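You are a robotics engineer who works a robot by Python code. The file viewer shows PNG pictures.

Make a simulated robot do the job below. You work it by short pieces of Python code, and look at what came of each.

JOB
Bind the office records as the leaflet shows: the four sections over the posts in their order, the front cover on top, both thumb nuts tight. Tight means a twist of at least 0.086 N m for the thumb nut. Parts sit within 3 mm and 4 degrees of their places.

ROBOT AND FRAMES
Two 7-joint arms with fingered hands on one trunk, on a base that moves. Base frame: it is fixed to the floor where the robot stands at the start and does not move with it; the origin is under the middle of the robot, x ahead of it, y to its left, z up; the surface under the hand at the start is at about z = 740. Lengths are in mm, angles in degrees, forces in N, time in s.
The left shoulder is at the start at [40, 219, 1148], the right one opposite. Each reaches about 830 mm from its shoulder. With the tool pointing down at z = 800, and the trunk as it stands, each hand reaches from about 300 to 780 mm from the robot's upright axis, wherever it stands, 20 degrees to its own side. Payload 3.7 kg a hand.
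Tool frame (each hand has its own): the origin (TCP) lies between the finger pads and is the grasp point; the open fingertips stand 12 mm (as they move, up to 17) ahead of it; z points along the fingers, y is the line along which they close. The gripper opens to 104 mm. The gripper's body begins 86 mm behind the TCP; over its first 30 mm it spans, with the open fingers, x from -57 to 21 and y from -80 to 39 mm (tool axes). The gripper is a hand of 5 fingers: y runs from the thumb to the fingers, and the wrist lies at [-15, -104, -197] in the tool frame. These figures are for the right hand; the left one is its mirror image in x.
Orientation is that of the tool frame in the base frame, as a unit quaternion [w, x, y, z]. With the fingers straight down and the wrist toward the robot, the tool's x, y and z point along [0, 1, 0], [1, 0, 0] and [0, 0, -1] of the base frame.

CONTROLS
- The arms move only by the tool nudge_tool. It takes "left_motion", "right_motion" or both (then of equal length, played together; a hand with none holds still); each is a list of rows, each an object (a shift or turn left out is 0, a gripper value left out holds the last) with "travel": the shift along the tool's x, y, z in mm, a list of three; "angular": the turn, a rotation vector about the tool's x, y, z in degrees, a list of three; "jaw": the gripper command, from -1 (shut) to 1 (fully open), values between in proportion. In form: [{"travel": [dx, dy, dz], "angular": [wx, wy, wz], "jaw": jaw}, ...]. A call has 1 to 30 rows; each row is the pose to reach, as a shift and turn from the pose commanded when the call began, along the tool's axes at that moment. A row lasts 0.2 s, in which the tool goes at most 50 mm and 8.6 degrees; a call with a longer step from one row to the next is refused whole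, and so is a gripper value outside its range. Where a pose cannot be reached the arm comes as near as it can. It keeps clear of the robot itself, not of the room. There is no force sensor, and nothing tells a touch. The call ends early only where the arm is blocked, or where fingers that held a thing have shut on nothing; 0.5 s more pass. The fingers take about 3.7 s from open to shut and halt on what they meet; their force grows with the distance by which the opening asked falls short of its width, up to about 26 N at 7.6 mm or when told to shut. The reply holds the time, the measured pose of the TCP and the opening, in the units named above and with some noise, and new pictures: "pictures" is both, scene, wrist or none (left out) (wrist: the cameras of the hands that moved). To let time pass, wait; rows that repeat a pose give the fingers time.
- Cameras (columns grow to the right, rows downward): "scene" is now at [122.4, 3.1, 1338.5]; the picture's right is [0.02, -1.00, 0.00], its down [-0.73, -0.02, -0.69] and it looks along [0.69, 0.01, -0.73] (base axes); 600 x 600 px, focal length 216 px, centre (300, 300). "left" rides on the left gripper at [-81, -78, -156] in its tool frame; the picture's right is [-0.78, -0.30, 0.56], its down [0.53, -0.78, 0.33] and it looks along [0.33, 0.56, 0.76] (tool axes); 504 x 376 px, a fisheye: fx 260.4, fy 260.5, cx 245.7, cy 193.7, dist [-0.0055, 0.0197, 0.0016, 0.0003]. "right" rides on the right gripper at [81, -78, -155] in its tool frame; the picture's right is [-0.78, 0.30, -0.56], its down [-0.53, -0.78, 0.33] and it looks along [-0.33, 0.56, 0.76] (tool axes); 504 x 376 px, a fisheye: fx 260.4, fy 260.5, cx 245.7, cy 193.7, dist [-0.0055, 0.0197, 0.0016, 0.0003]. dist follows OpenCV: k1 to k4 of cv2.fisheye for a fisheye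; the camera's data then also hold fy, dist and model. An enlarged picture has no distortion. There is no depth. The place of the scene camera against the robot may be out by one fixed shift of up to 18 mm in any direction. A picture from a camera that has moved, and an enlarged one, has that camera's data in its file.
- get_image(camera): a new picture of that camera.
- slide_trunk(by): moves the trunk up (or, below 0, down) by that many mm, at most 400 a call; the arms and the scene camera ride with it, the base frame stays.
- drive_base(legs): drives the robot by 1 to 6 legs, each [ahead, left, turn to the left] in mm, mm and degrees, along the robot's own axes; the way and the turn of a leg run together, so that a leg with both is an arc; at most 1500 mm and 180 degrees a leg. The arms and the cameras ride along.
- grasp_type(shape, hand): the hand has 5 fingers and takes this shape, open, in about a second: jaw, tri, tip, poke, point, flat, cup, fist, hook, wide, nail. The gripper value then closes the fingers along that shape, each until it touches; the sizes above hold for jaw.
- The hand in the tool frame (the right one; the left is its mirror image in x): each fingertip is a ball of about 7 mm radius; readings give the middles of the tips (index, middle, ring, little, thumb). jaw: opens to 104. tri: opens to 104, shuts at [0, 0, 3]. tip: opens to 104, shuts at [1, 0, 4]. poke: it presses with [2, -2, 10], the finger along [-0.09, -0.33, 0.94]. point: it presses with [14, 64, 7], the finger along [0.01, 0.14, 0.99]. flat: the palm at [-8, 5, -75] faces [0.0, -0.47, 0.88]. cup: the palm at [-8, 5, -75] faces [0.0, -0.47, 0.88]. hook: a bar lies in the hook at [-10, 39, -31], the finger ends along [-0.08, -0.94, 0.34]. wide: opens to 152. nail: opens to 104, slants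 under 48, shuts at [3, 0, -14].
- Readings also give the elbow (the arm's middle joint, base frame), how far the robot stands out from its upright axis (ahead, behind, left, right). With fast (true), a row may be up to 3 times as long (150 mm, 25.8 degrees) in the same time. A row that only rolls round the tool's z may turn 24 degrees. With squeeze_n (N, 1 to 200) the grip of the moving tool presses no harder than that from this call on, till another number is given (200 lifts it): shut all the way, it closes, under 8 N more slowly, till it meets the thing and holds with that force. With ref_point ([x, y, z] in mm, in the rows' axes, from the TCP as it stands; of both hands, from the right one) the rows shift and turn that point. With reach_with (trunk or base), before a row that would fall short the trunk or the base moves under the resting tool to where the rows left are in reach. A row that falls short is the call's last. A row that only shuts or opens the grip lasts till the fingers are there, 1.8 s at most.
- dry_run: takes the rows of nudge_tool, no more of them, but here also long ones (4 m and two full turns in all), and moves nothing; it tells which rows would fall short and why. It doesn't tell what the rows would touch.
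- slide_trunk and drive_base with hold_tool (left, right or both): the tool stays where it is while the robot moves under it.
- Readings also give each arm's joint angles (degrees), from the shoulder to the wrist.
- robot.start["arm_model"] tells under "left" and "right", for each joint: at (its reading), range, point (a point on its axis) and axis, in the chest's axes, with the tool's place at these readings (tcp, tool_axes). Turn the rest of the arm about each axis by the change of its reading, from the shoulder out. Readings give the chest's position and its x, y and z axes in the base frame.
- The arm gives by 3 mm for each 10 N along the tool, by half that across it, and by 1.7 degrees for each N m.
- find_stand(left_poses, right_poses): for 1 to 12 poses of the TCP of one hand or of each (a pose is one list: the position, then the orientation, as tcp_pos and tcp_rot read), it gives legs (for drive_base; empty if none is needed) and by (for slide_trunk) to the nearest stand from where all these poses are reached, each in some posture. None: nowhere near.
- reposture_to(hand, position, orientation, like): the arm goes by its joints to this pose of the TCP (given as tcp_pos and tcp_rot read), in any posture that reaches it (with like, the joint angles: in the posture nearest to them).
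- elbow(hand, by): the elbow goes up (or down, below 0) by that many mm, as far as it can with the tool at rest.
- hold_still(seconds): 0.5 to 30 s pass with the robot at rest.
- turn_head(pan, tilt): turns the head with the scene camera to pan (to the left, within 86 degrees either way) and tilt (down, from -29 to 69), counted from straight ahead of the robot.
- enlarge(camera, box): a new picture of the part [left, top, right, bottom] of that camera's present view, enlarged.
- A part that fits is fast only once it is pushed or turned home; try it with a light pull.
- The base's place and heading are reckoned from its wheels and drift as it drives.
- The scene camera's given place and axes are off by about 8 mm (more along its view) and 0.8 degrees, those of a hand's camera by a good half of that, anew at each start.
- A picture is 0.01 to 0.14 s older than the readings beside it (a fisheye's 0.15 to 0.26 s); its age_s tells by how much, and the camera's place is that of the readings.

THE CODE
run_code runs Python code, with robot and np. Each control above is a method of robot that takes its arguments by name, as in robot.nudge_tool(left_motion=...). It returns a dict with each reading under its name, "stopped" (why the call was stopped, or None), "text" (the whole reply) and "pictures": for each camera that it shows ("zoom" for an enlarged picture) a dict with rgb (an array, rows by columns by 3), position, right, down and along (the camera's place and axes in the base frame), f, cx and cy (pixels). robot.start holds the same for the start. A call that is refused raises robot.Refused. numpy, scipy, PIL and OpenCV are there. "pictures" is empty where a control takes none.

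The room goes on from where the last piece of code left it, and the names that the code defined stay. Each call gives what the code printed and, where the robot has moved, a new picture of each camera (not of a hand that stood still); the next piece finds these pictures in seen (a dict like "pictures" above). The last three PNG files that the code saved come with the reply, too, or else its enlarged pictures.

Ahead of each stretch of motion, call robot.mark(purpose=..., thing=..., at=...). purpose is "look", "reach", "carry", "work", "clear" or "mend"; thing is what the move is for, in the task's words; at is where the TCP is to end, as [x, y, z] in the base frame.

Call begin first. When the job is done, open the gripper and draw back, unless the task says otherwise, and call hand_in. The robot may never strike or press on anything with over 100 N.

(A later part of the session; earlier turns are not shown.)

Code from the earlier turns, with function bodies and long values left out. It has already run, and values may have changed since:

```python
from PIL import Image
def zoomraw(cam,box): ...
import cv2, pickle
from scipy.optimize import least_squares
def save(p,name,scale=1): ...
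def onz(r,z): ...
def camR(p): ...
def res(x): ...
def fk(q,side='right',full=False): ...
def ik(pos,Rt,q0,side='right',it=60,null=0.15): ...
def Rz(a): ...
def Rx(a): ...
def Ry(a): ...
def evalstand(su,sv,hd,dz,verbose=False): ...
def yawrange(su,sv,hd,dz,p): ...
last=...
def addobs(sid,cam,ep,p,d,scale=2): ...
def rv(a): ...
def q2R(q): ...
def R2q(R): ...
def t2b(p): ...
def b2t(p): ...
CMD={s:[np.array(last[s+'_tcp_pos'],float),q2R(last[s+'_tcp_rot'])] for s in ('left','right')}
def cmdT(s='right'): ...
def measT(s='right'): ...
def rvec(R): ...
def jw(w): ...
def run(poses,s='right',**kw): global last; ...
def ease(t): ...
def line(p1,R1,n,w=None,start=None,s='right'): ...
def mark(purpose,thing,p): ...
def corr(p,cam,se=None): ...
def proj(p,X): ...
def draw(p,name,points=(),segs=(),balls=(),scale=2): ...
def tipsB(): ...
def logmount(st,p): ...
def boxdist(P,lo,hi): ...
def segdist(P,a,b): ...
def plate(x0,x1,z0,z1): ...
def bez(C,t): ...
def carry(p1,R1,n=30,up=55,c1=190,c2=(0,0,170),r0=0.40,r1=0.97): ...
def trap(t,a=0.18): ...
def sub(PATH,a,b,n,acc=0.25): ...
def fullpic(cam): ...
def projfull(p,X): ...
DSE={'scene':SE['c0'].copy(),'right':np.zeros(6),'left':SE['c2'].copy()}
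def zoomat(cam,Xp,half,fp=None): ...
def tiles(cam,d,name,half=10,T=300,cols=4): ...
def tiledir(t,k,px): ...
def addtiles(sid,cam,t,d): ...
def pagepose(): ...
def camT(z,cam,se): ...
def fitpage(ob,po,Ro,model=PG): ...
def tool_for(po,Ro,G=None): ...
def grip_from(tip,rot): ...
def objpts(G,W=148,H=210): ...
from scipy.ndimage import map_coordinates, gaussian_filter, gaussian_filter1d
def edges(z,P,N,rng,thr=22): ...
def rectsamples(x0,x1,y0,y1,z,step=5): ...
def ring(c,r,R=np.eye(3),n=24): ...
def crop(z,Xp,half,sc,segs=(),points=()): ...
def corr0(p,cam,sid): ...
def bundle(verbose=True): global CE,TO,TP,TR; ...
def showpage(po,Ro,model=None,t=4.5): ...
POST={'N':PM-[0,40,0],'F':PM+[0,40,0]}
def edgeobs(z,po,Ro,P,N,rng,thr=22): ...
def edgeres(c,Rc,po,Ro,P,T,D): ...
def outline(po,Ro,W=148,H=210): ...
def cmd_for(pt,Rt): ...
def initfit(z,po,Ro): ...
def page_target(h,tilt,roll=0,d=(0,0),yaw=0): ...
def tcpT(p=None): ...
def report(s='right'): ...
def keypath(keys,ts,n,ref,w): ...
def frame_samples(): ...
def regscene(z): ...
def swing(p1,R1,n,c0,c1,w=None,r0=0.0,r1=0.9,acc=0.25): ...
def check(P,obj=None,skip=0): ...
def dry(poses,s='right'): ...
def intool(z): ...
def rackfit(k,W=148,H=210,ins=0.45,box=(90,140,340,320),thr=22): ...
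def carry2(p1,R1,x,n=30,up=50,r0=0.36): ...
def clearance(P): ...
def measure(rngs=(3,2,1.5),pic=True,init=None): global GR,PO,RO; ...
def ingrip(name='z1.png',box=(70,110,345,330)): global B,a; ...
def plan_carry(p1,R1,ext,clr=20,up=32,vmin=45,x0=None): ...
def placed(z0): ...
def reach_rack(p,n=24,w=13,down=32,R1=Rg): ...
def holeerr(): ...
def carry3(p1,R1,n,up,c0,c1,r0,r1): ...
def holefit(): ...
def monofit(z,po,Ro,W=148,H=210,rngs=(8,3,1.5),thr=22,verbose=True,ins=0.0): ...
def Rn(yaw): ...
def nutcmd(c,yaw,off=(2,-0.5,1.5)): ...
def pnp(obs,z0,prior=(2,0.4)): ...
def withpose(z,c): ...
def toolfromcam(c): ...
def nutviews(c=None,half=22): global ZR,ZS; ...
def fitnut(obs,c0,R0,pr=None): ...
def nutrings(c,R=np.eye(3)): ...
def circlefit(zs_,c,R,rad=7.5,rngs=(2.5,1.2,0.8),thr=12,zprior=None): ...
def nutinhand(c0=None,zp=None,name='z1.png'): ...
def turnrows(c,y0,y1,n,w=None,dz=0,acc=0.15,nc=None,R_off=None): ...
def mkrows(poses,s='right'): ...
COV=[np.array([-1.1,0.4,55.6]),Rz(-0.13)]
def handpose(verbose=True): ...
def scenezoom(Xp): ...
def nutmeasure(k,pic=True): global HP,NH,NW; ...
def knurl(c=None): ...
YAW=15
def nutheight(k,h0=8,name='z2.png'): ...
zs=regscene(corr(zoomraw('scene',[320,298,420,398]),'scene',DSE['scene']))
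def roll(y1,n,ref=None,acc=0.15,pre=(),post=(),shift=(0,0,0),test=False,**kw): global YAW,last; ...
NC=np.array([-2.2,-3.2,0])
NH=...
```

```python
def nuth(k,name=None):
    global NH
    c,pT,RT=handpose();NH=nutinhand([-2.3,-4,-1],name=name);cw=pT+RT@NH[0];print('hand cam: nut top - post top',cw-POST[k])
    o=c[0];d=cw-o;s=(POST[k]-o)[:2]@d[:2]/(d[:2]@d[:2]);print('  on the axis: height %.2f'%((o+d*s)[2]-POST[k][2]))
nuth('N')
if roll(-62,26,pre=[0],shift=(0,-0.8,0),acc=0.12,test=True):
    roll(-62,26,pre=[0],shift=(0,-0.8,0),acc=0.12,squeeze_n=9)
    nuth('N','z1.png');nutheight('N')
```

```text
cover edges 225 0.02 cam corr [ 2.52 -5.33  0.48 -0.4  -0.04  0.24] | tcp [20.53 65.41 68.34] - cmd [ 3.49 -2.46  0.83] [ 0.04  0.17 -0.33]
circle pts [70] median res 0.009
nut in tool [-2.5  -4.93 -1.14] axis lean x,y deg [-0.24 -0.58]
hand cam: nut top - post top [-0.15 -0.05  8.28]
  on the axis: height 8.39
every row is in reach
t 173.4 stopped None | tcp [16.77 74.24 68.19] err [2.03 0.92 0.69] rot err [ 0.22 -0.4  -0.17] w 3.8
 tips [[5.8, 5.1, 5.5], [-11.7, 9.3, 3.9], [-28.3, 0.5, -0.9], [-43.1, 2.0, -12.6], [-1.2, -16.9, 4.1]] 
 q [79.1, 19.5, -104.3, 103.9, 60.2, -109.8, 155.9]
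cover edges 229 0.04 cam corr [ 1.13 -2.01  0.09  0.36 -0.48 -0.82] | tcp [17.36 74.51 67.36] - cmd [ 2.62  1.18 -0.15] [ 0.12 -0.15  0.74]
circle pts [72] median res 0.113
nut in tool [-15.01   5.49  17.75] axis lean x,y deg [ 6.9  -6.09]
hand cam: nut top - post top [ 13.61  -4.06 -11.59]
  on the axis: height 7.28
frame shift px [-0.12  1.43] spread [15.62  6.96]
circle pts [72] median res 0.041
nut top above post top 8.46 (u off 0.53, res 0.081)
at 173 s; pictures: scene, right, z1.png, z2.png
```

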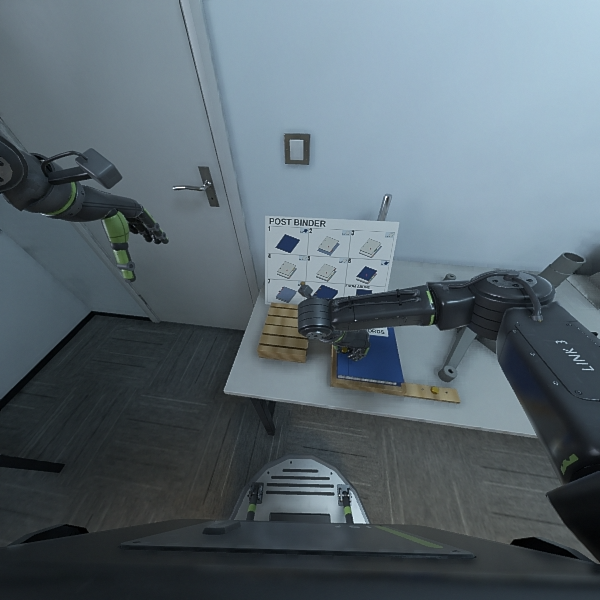

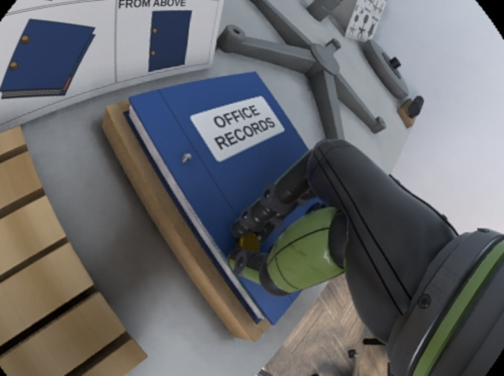

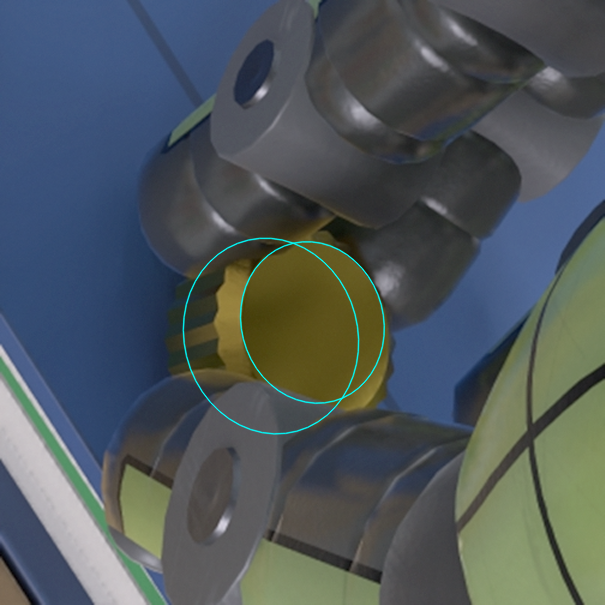

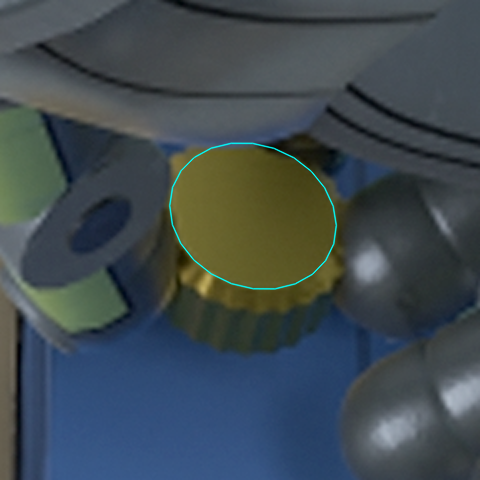

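```python
import inspect
print(YAW,NC,cmdT()[0],measT()[0])
```

```text
-62 [-2.2 -3.2  0. ] [14.74 73.32 67.5 ] [16.77 74.24 68.19]
at 173 s; pictures: none, as the robot has not moved
```

```python
nutviews()
print(last['text'])
```

```text
time: 173.4
left_tcp_pos: [871.0, 431.3, 1086.9]
left_tcp_rot: [0.001, 0.832, 0.555, -0.002]
left_grip_width: 103.6
left_shape: jaw
left_fingertips: [[-6.7, 57.9, 3.3], [11.2, 59.3, 3.5], [27.7, 59.6, -0.4], [43.1, 57.3, -20.1], [-0.1, -58.9, 2.0]]
left_joint angles: [71.1, 61.7, -36.7, 118.8, 70.0, -101.6, 43.4]
left_elbow: [715.5, 712.2, 1111.2]
right_tcp_pos: [689.0, 59.4, 809.2]
right_tcp_rot: [0.004, 1.0, -0.012, 0.0]
right_grip_width: 3.8
right_shape: jaw
right_fingertips: [[5.8, 5.1, 5.5], [-11.7, 9.3, 3.9], [-28.3, 0.5, -0.9], [-43.1, 2.0, -12.6], [-1.2, -16.9, 4.1]]
right_joint angles: [79.1, 19.5, -104.3, 103.9, 60.2, -109.8, 155.9]
right_elbow: [535.1, -83.9, 1086.0]
right joints allow a turn about the tool's z of: [20.0, -130.0]
trunk travel left (down, up): [-385.0, 86.0]
robot x, y, heading: [341.3, 332.1, -22.4]
stands out: [527.0, 352.0, 573.0, 368.0]
chest position: [344.7, 331.4, 1147.0]
chest axes: [[0.9235, -0.3837, -0.0028], [0.3837, 0.9235, -0.0015], [0.0031, 0.0004, 1.0]]
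head pan, tilt: [1.3, 46.6]
at 173 s; pictures: z1.png, z2.png
```

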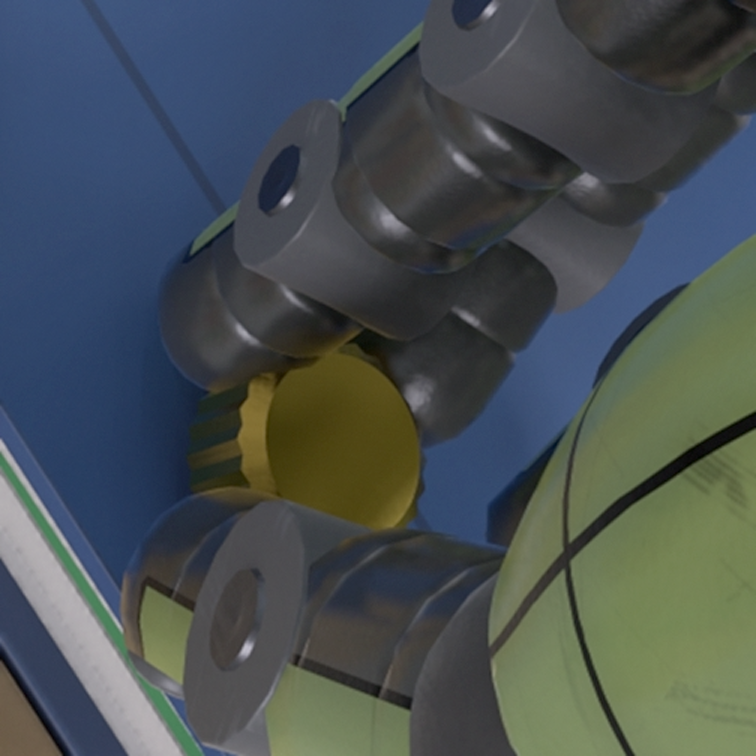

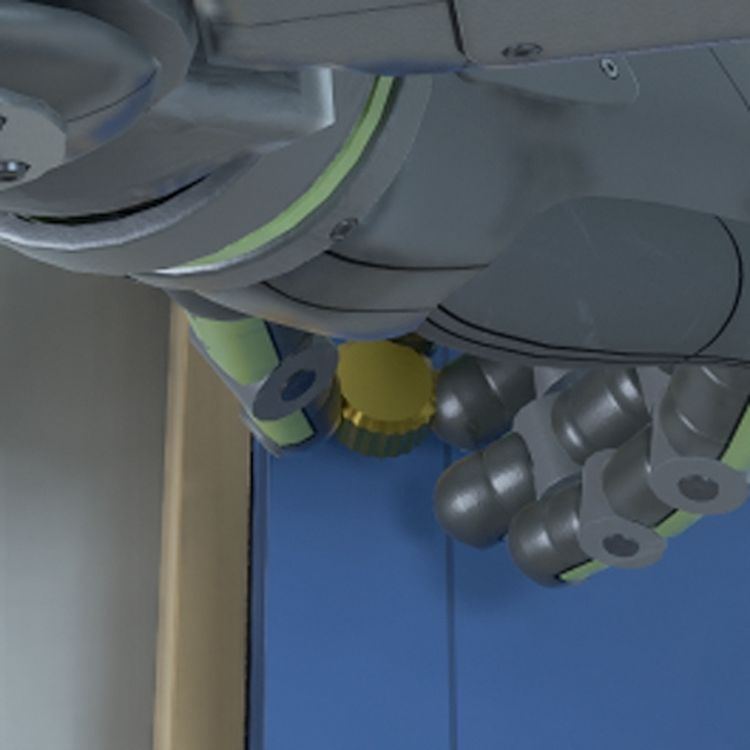

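```python
S2=[scenezoom(POST['N']+[0,0,6]) for _ in range(4)];H2=zoomraw('right',[220,210,280,270])
mark('work','thumb nut',cmdT()[0]+cmdT()[1]@NC-Rn(215)@NC)
roll(215,19,pre=[33],acc=0.2)
import time;time.sleep(0.3)
robot.get_image(camera='right')
nuth('N','z1.png')
```

```text
frame shift px [-0.11  1.66] spread [15.3   6.57]
frame shift px [-0.1   1.49] spread [15.39  6.82]
frame shift px [-0.14  1.31] spread [16.06  6.93]
frame shift px [-0.13  3.26] spread [14.9  5.1]
t 179.7 stopped None | tcp [17.78 68.74 69.29] err [1.2  0.22 1.79] rot err [0.14 0.09 0.21] w 32.8
 tips [[6.1, 23.6, 4.9], [-11.0, 23.0, 4.0], [-27.4, 24.6, 0.2], [-42.9, 25.9, -13.0], [-0.1, -24.7, 3.0]] 
 q [86.8, 14.5, -112.3, 74.9, 111.7, -98.8, -150.5]
cover edges 227 0.03 cam corr [ 2.4  -2.64 -0.87 -0.27  0.45  0.43] | tcp [19.59 67.75 68.42] - cmd [ 3.01 -0.77  0.92] [-0.15  0.02 -0.51]
circle pts [71] median res 0.008
nut in tool [-3.24 -2.5  -0.55] axis lean x,y deg [-0.13 -0.25]
hand cam: nut top - post top [-0.32 -0.11  7.76]
  on the axis: height 8.00
at 180 s; pictures: scene, right, z1.png
```

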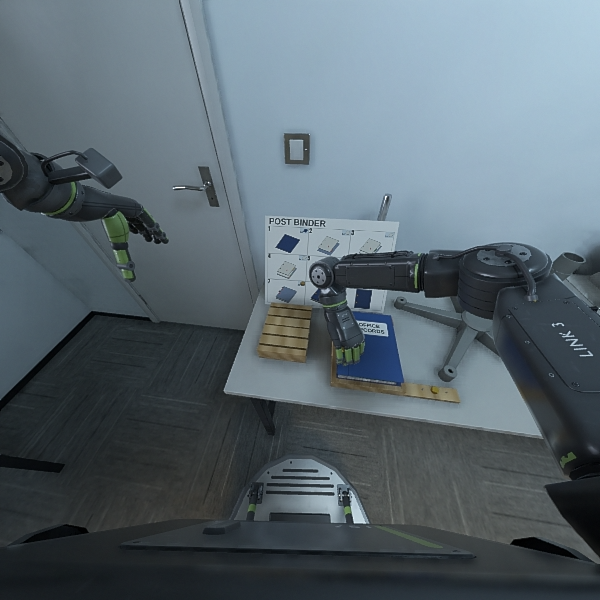

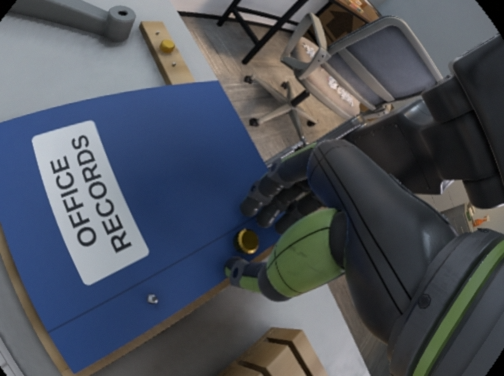

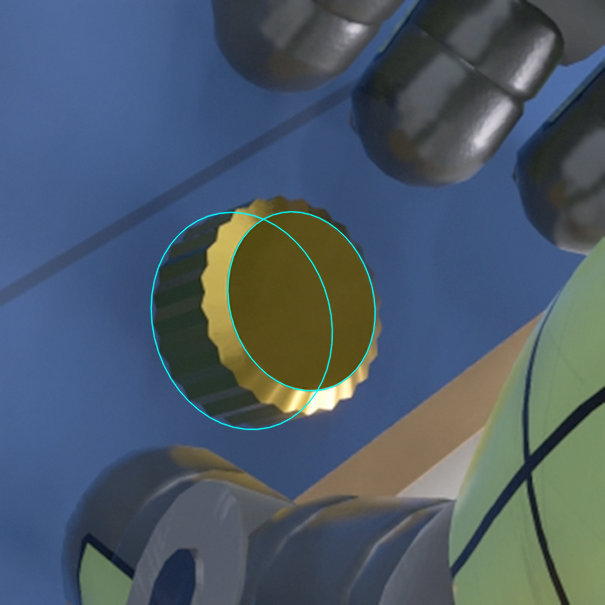

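```python
def unwrap(c=None,z=None):
    z=intool(zoomraw('right',[220,210,280,270])) if z is None else z
    c=NH[0] if c is None else np.array(c,float)
    t=np.radians(np.arange(-180,180,0.5));out=[]
    for h,r in [(0,7+i*.1) for i in range(5)]+[(i*.1,7.5+i*.1) for i in range(19)]+[(1.9+i*.15,9.3) for i in range(55)]:
        px=proj(z,c+np.c_[r*np.cos(t),r*np.sin(t),h+0*t])-.5;out.append(np.stack([map_coordinates(z['rgb'][...,j].astype(float),[px[:,1],px[:,0]],order=1) for j in range(3)],1))
    return np.array(out)
U=[unwrap()]
def showU(U,name='z2.png'):
    im=np.vstack([np.vstack([u,np.zeros((3,720,3))]) for u in U]);im=(255*(np.clip(im,0,255)/255)**0.6).astype('uint8')[:,120:600]
    Image.fromarray(cv2.resize(im,None,fx=2.5,fy=2,interpolation=cv2.INTER_CUBIC)).save(name)
mark('work','thumb nut',cmdT()[0]+cmdT()[1]@NC-Rn(-62)@NC)
roll(-62,26,pre=[0],acc=0.12,squeeze_n=11)
time.sleep(0.3);robot.get_image(camera='right')
NH=nutinhand([-2.3,-4,-1],name='z1.png');U.append(unwrap());showU(U)
nutheight('N',7.5,'z3.png')
```

```text
t 186.9 stopped None | tcp [14.49 73.2  68.29] err [-0.25 -0.13  0.79] rot err [0.1  0.05 0.29] w 8.1
 tips [[6.5, 9.1, 3.2], [-11.4, 9.8, 4.1], [-28.5, 5.1, 0.3], [-43.5, 7.6, -12.3], [0.7, -14.5, 3.4]] 
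 q [79.8, 19.4, -104.8, 104.1, 60.9, -108.9, 155.7]
circle pts [63] median res 0.014
nut in tool [-3.72 -2.67 -1.12] axis lean x,y deg [ 0.44 -0.54]
frame shift px [-0.05 -0.32] spread [14.3   8.43]
circle pts [67] median res 0.011
nut top above post top 8.06 (u off 0.23, res 0.040)
at 187 s; pictures: scene, right, z1.png, z2.png, z3.png
```

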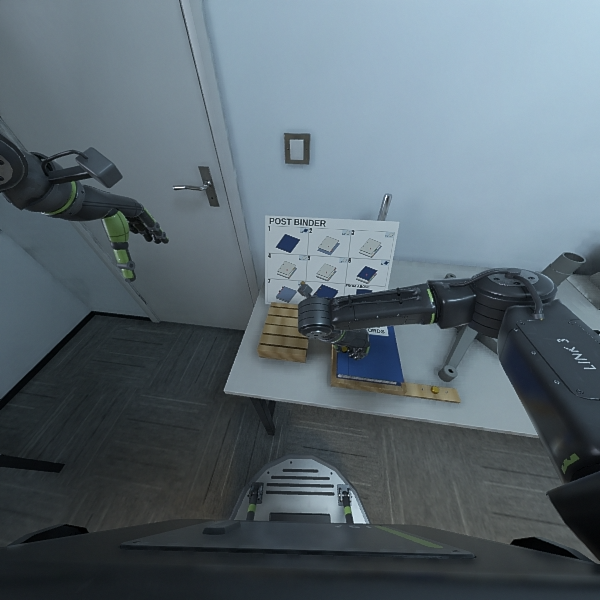

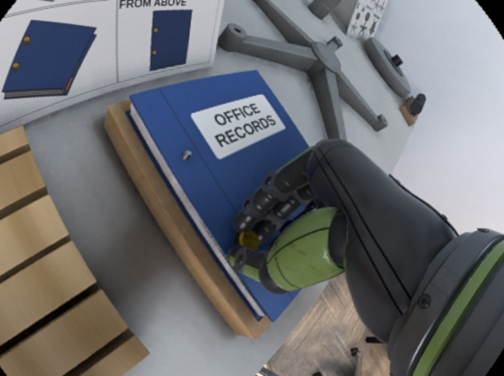

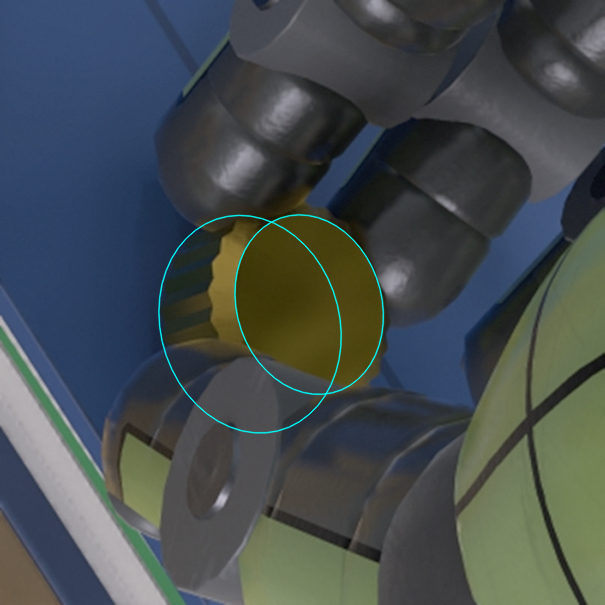

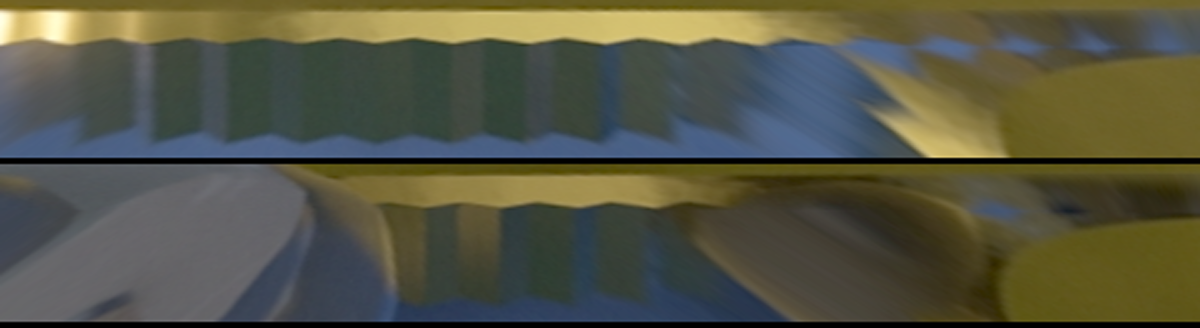

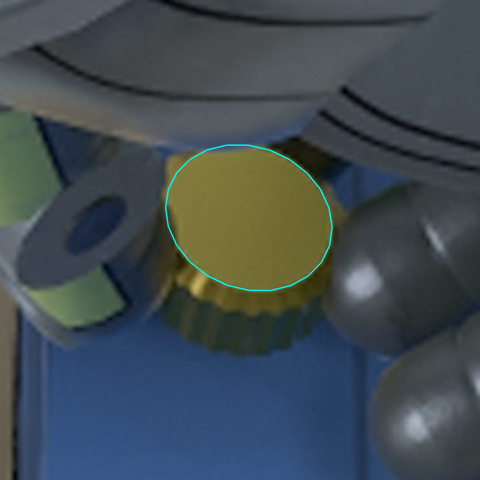

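```python
for i in range(2): nuth('N')
S3=[scenezoom(POST['N']+[0,0,6]) for _ in range(4)]
a=np.mean([s['rgb'] for s in S2[:1]],0);b=np.mean([s['rgb'] for s in S3[:1]],0)
print(a.shape,b.shape,[(s['cx'],s['cy'],s['f']) for s in S2+S3])
Image.fromarray((255*(np.hstack([a,b])/255)**0.7).astype('uint8')).save('z1.png')
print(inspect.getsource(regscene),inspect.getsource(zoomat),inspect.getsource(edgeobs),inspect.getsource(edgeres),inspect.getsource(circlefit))
```

```text
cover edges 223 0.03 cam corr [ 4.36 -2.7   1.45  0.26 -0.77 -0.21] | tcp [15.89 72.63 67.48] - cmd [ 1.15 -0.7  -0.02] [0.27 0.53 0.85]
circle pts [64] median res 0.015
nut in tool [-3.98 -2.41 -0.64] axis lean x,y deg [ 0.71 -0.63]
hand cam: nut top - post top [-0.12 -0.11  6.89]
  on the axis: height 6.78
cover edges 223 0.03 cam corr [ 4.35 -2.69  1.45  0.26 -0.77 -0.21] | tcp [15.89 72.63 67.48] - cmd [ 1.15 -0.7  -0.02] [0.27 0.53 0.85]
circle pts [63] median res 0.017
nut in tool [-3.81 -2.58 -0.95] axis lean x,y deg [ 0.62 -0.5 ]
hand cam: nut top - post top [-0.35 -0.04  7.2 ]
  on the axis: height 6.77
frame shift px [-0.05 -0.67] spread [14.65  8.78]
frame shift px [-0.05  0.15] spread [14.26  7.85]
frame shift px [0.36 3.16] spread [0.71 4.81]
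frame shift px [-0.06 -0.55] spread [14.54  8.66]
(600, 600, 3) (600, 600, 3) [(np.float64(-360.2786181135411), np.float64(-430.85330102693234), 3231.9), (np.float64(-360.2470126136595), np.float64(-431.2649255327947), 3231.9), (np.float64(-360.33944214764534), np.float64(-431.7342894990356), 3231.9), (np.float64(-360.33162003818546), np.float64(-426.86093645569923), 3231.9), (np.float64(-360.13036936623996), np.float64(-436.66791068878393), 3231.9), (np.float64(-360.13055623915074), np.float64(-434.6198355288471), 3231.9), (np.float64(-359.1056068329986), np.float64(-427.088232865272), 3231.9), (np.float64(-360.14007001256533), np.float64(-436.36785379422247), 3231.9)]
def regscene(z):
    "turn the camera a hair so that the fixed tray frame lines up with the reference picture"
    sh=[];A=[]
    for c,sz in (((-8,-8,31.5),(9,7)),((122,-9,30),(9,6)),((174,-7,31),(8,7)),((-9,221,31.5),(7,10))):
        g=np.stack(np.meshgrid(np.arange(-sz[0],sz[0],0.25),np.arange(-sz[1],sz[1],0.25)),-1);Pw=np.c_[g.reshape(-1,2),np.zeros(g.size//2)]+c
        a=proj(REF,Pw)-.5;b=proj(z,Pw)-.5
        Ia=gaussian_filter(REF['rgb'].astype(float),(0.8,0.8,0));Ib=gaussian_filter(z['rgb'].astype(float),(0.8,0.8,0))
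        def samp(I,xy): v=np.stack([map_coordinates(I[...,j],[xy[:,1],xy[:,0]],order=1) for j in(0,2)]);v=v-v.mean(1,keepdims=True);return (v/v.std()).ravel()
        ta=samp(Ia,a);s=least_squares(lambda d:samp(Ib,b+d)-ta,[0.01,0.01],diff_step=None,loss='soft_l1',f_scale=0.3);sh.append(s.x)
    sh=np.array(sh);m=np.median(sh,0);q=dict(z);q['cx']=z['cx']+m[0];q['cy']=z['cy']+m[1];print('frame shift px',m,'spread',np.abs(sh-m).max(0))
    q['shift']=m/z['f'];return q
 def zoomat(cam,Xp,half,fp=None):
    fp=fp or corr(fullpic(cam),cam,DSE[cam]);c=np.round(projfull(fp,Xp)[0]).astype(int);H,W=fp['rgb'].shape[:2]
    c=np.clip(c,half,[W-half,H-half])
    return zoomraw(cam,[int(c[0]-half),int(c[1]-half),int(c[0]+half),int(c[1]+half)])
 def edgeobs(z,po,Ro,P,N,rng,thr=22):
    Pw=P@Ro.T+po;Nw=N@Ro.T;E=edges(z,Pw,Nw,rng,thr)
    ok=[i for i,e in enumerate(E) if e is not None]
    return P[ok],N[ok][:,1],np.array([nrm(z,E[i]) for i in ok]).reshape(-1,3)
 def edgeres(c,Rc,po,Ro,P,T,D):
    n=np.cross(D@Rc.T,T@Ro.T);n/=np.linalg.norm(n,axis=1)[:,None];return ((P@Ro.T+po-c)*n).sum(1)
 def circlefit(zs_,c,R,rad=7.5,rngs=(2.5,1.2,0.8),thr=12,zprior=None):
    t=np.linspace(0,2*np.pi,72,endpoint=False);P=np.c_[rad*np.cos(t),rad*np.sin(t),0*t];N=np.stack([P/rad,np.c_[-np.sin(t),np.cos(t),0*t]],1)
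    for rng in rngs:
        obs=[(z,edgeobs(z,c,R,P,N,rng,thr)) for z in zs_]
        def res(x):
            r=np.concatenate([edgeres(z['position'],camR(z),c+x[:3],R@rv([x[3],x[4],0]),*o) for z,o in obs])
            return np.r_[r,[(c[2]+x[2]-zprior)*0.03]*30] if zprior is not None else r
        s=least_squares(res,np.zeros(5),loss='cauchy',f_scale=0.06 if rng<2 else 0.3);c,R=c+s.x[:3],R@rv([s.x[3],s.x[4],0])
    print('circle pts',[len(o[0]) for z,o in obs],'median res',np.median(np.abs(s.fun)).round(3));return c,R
at 187 s; pictures: z1.png
```

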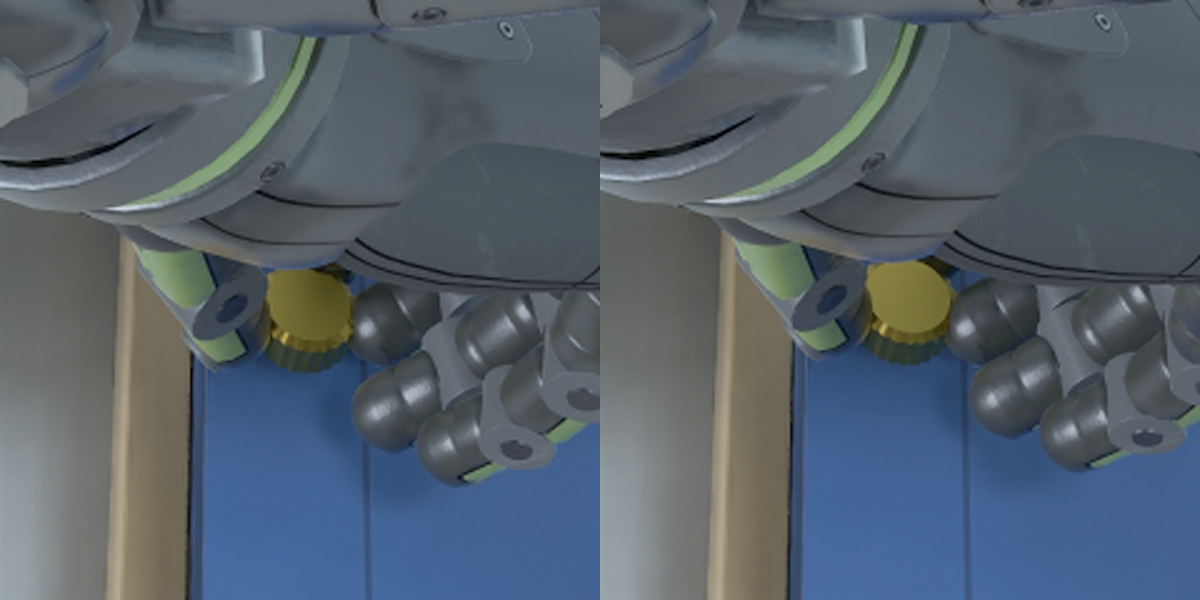

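```python
def nh(k):
    global NH
    time.sleep(0.3);robot.get_image(camera='right')
    c,pT,RT=handpose();NH=nutinhand([-3,-3,0],name=None);cw=pT+RT@NH[0]
    o=c[0];d=cw-o;s=(POST[k]-o)[:2]@d[:2]/(d[:2]@d[:2]);h=(o+d*s)[2]-POST[k][2];print('>>> yaw',YAW,'nut top - post top',cw-POST[k],'on axis %.2f'%h);U.append(unwrap());return h
def rewind(y=215):
    mark('work','thumb nut',cmdT()[0]+cmdT()[1]@NC-Rn(y)@NC);roll(y,19,pre=[33],acc=0.2)
def stroke(y=-62,sq=11,n=26):
    mark('work','thumb nut',cmdT()[0]+cmdT()[1]@NC-Rn(y)@NC);roll(y,n,pre=[0],acc=0.12,squeeze_n=sq)
rewind();h=nh('N')
if h<7.75:
    stroke(-62,12);nh('N')
showU(U[-4:])
```

```text
t 193.3 stopped None | tcp [16.97 67.94 68.39] err [ 0.38 -0.58  0.89] rot err [ 0.31 -0.19  0.37] w 32.3
 tips [[5.7, 22.5, 4.3], [-10.3, 23.4, 3.7], [-28.7, 23.7, 0.3], [-43.5, 25.0, -12.1], [0.5, -24.3, 3.2]] 
 q [87.0, 14.3, -112.9, 75.0, 111.8, -98.6, -150.6]
cover edges 226 0.03 cam corr [ 3.22 -4.53 -1.35 -0.34  0.68  0.65] | tcp [19.07 65.07 68.51] - cmd [ 2.48 -3.45  1.  ] [-0.28 -0.18 -0.54]
circle pts [71] median res 0.008
nut in tool [-1.34 -4.42  0.11] axis lean x,y deg [-0.11 -0.06]
>>> yaw 215 nut top - post top [-0.36 -0.12  7.16] on axis 7.43
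t 200.6 stopped None | tcp [16.07 72.82 68.89] err [ 1.33 -0.5   1.39] rot err [ 0.01 -0.26 -0.05] w 7.4
 tips [[5.5, 7.6, 3.7], [-10.2, 8.0, 5.5], [-27.9, 2.3, 1.7], [-42.0, 3.7, -11.5], [-0.3, -16.5, 2.9]] 
 q [79.6, 19.4, -104.8, 103.9, 60.8, -109.3, 155.8]
cover edges 232 0.04 cam corr [ 0.66 -5.74 -0.34  1.19 -0.81 -1.66] | tcp [17.83 72.61 68.1 ] - cmd [ 3.08 -0.71  0.59] [-0.07 -0.17  2.18]
circle pts [71] median res 0.065
nut in tool [-8.45  1.66 11.13] axis lean x,y deg [5.74 2.47]
>>> yaw -62 nut top - post top [ 7.71 -1.95 -4.22] on axis 6.53
at 201 s; pictures: scene, z2.png
```

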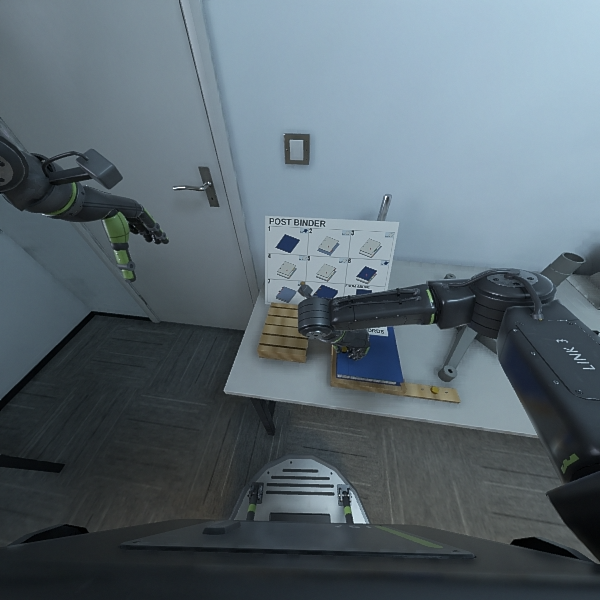

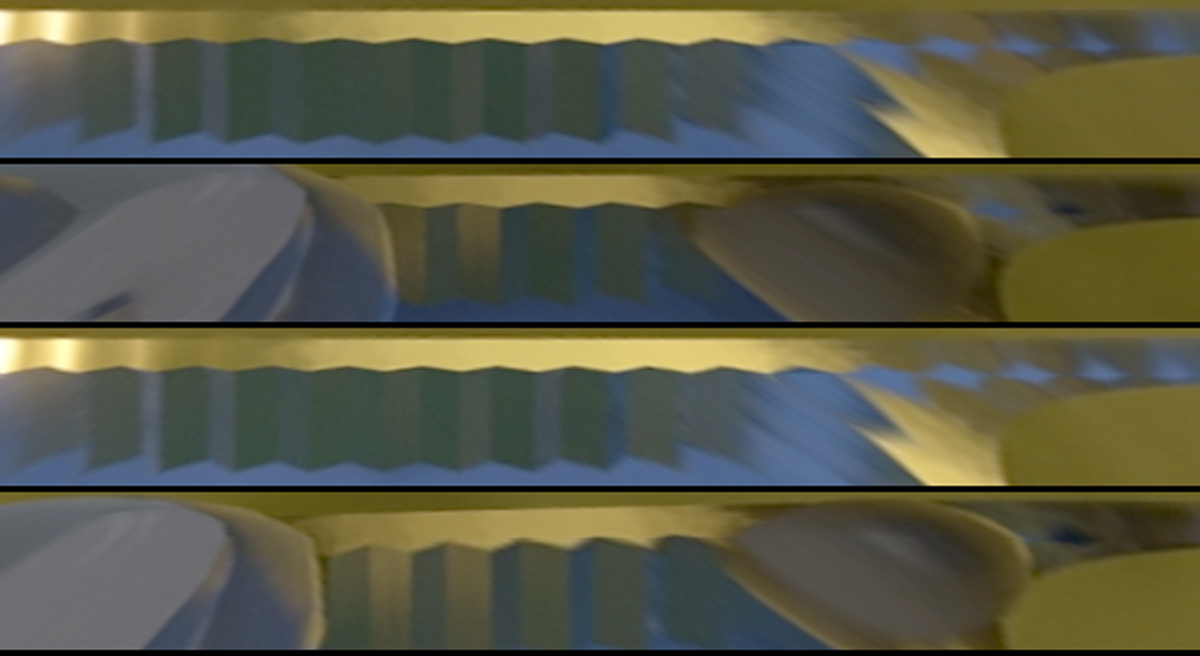

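```python
rewind();h=nh('N')
if h<7.05:
    stroke(-62,14);nh('N')
showU(U[-4:]);nutviews()
```

```text
t 206.8 stopped None | tcp [18.78 68.6  68.89] err [2.19 0.08 1.39] rot err [-0.25 -0.06  0.12] w 33.1
 tips [[5.4, 22.9, 4.0], [-12.0, 23.6, 3.8], [-28.7, 23.7, -0.9], [-42.2, 26.6, -12.3], [0.4, -24.8, 3.0]] 
 q [86.5, 14.7, -111.6, 74.8, 111.5, -99.6, -150.6]
cover edges 223 0.03 cam corr [ 5.62 -5.22 -1.33 -1.25  0.66  1.59] | tcp [20.18 66.14 68.71] - cmd [ 3.6  -2.38  1.21] [-0.19  0.02 -2.  ]
circle pts [71] median res 0.011
nut in tool [-3.03 -4.12  1.01] axis lean x,y deg [-0.26 -0.32]
>>> yaw 215 nut top - post top [-0.43 -0.14  6.49] on axis 6.82
t 214.1 stopped None | tcp [15.99 72.77 68.69] err [ 1.24 -0.55  1.19] rot err [ 0.21 -0.15 -0.05] w 5.9
 tips [[6.6, 7.2, 3.7], [-10.5, 9.0, 4.3], [-28.3, 1.7, 0.0], [-42.3, 3.9, -11.2], [0.5, -16.0, 2.5]] 
 q [77.8, 19.9, -102.6, 104.1, 58.9, -110.8, 154.9]
cover edges 226 0.02 cam corr [ 2.55 -0.7   0.15 -0.12 -0.13 -0.05] | tcp [16.97 73.35 68.78] - cmd [2.23 0.03 1.28] [ 0.06  0.05 -0.04]
circle pts [64] median res 0.161
nut in tool [-17.92  10.42  28.16] axis lean x,y deg [15.81 -0.52]
>>> yaw -62 nut top - post top [ 18.72  -5.64 -20.61] on axis 5.98
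at 214 s; pictures: scene, z1.png, z2.png
```

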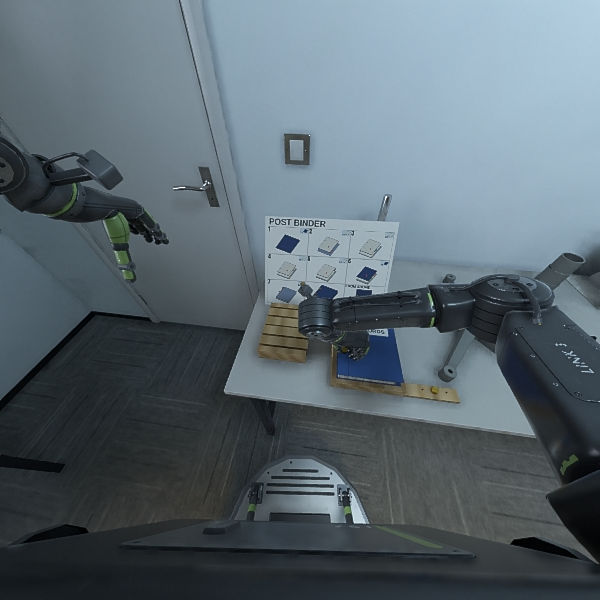

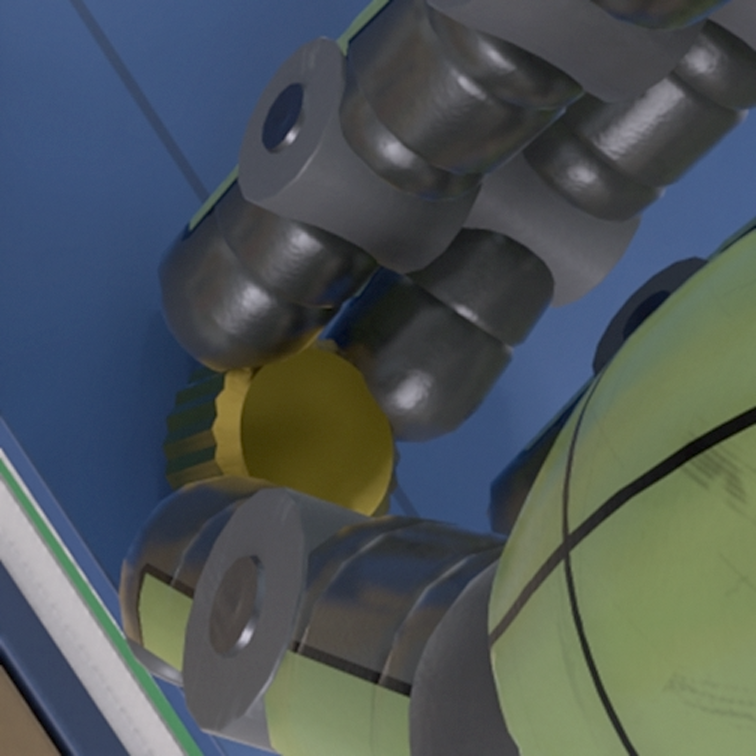

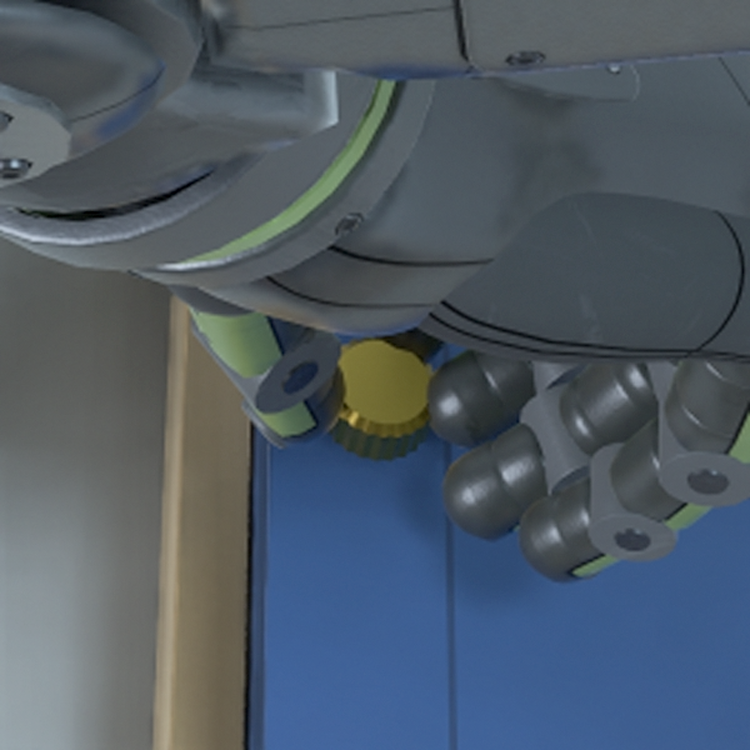

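```python
def rewind(y=215,shift=(0,0,0),n=19):
    mark('work','thumb nut',cmdT()[0]+cmdT()[1]@(NC+shift)-Rn(y)@NC);roll(y,n,pre=[33],acc=0.2,shift=shift)
def nh(k):
    global NH
    time.sleep(0.3);robot.get_image(camera='right')
    c,pT,RT=handpose();zp=pT[2]-POST[k][2]-HEXP;NH=nutinhand([-2.5,-3.2,zp],zp=zp,name=None);cw=pT+RT@NH[0]
    o=c[0];d=cw-o;s=(POST[k]-o)[:2]@d[:2]/(d[:2]@d[:2]);h=(o+d*s)[2]-POST[k][2];print('>>> yaw',YAW,'nut top - post top',cw-POST[k],'on axis %.2f'%h);U.append(unwrap());return h
HEXP=5.9
rewind(shift=(0,0,0.5));h=nh('N')
if h<6.45:
    HEXP=5.5;stroke(-62,16);nh('N')
showU(U[-4:],'z3.png');nutviews()
```

```text
t 220.3 stopped None | tcp [19.05 68.53 68.49] err [2.46 0.01 1.49] rot err [-0.2   0.16  0.28] w 32.5
 tips [[6.0, 23.5, 4.3], [-11.6, 24.0, 3.6], [-27.9, 24.5, -0.2], [-43.2, 26.6, -11.5], [0.1, -24.6, 2.8]] 
 q [87.3, 14.3, -113.3, 74.8, 112.6, -98.3, -151.3]
cover edges 224 0.03 cam corr [ 5.13 -5.2   0.79 -1.06  0.47  1.3 ] | tcp [19.51 66.36 68.22] - cmd [ 2.92 -2.16  1.22] [-0.1   0.16 -1.37]
circle pts [71] median res 0.006
nut in tool [-2.49 -3.6   1.07] axis lean x,y deg [-0.31 -0.47]
>>> yaw 215 nut top - post top [-0.39 -0.11  5.96] on axis 6.22
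t 227.8 stopped None | tcp [15.5  73.65 68.09] err [0.76 0.32 1.09] rot err [ 0.06 -0.36  0.18] w 7.9
 tips [[5.1, 9.0, 4.5], [-10.7, 8.3, 4.2], [-28.2, 3.3, -0.5], [-43.4, 5.7, -11.9], [-0.9, -16.5, 1.7]] 
 q [78.8, 19.5, -103.9, 104.0, 59.9, -109.9, 155.4]
cover edges 224 0.02 cam corr [ 1.94 -0.35  0.83 -0.05 -0.25 -0.08] | tcp [16.89 73.23 68.04] - cmd [ 2.15 -0.1   1.03] [ 0.11 -0.06  0.24]
circle pts [59] median res 0.008
nut in tool [-3.99 -3.57  1.44] axis lean x,y deg [ 0.06 -0.16]
>>> yaw -62 nut top - post top [-0.2  -0.06  5.37] on axis 5.15
at 228 s; pictures: scene, z3.png, z1.png, z2.png
```

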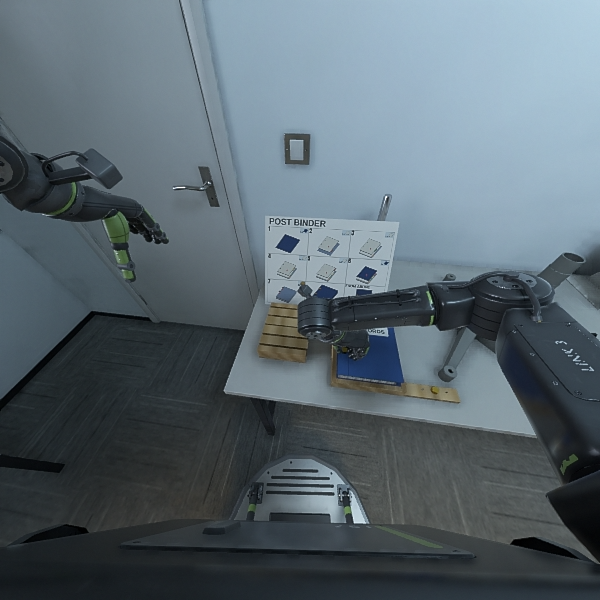

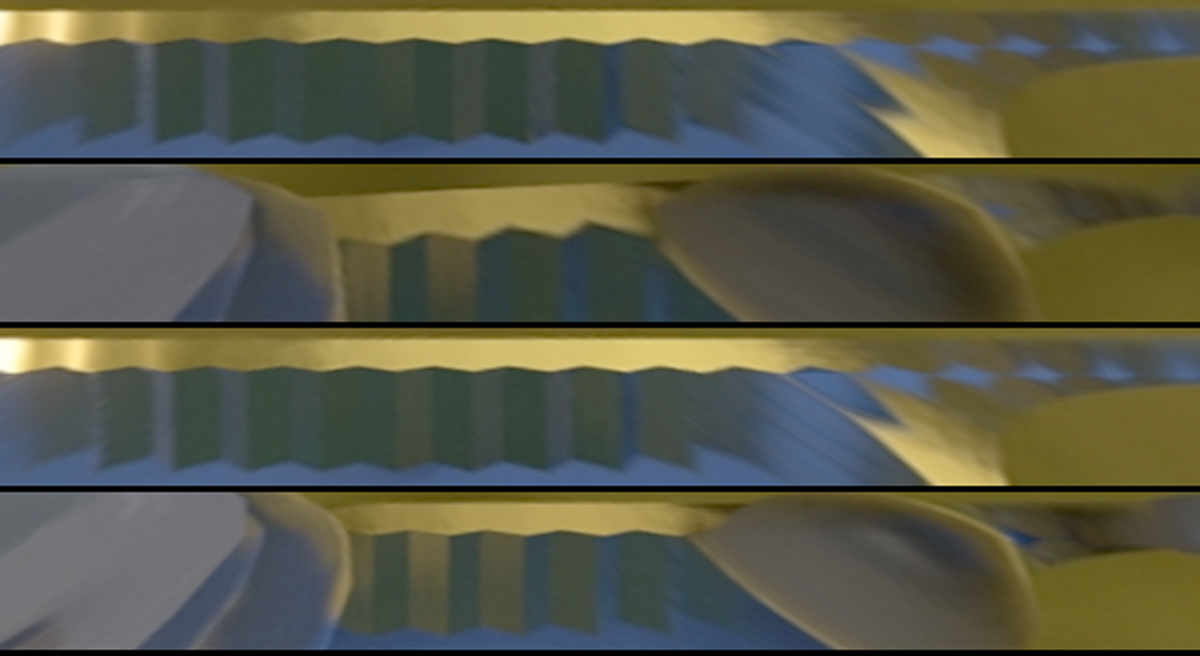

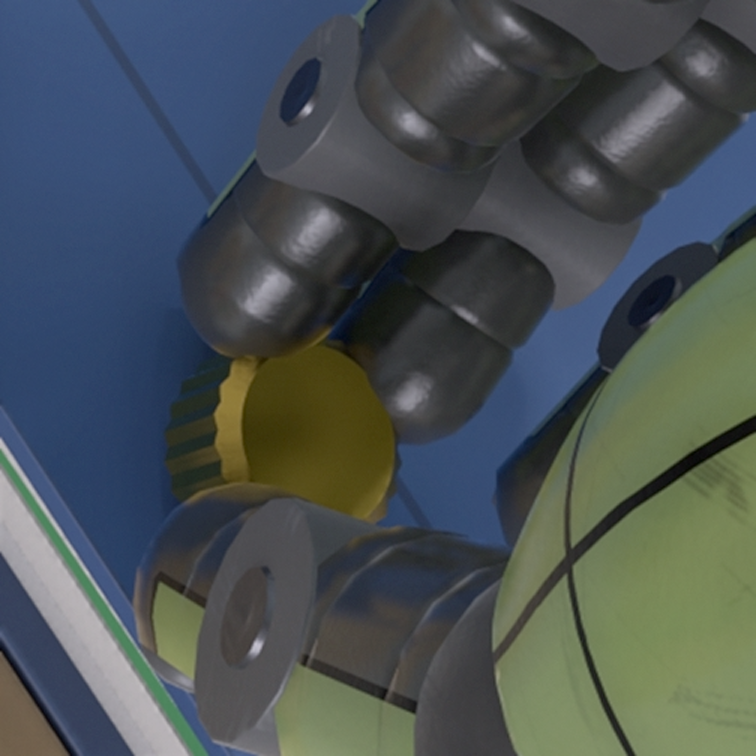

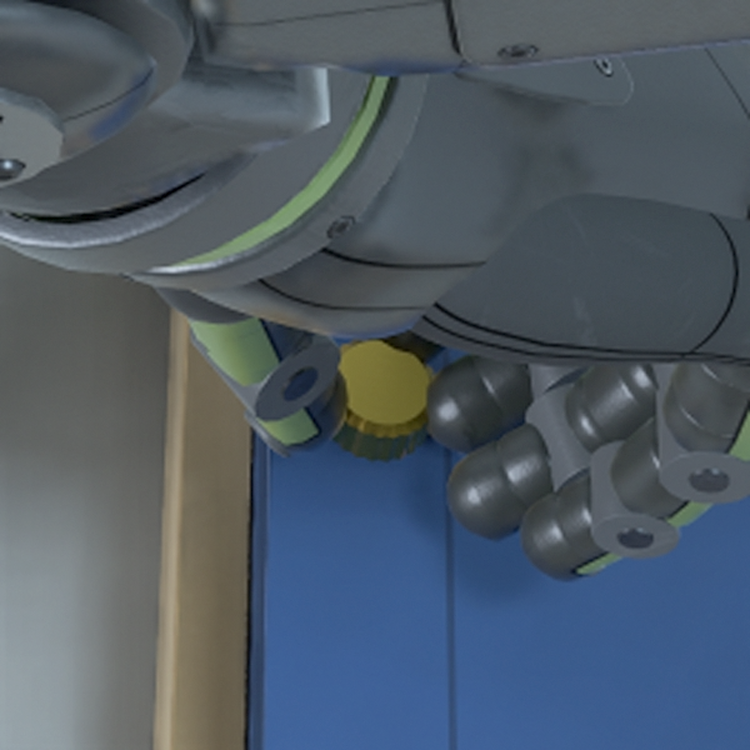

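```python
HEXP=5.5
rewind(shift=(0,0,0.4));h=nh('N')
showU(U[-4:],'z3.png');nutviews()
```

```text
t 234.1 stopped None | tcp [19.48 69.8  68.19] err [2.89 1.28 1.59] rot err [-0.39 -0.15  0.05] w 34.4
 tips [[6.1, 23.4, 4.1], [-10.0, 23.2, 4.0], [-27.4, 23.9, 0.0], [-43.1, 25.4, -11.8], [-0.4, -23.5, 3.0]] 
 q [86.2, 14.5, -111.9, 74.4, 111.4, -99.3, -150.8]
cover edges 225 0.03 cam corr [ 5.15 -3.74  1.04 -1.12  0.18  0.78] | tcp [19.1  66.99 67.48] - cmd [ 2.52 -1.53  0.88] [ 0.13  0.32 -1.47]
circle pts [72] median res 0.004
nut in tool [-2.55 -2.85  0.68] axis lean x,y deg [-0.24 -0.78]
>>> yaw 215 nut top - post top [-0.43 -0.12  5.62] on axis 5.92
at 234 s; pictures: scene, right, z3.png, z1.png, z2.png
```

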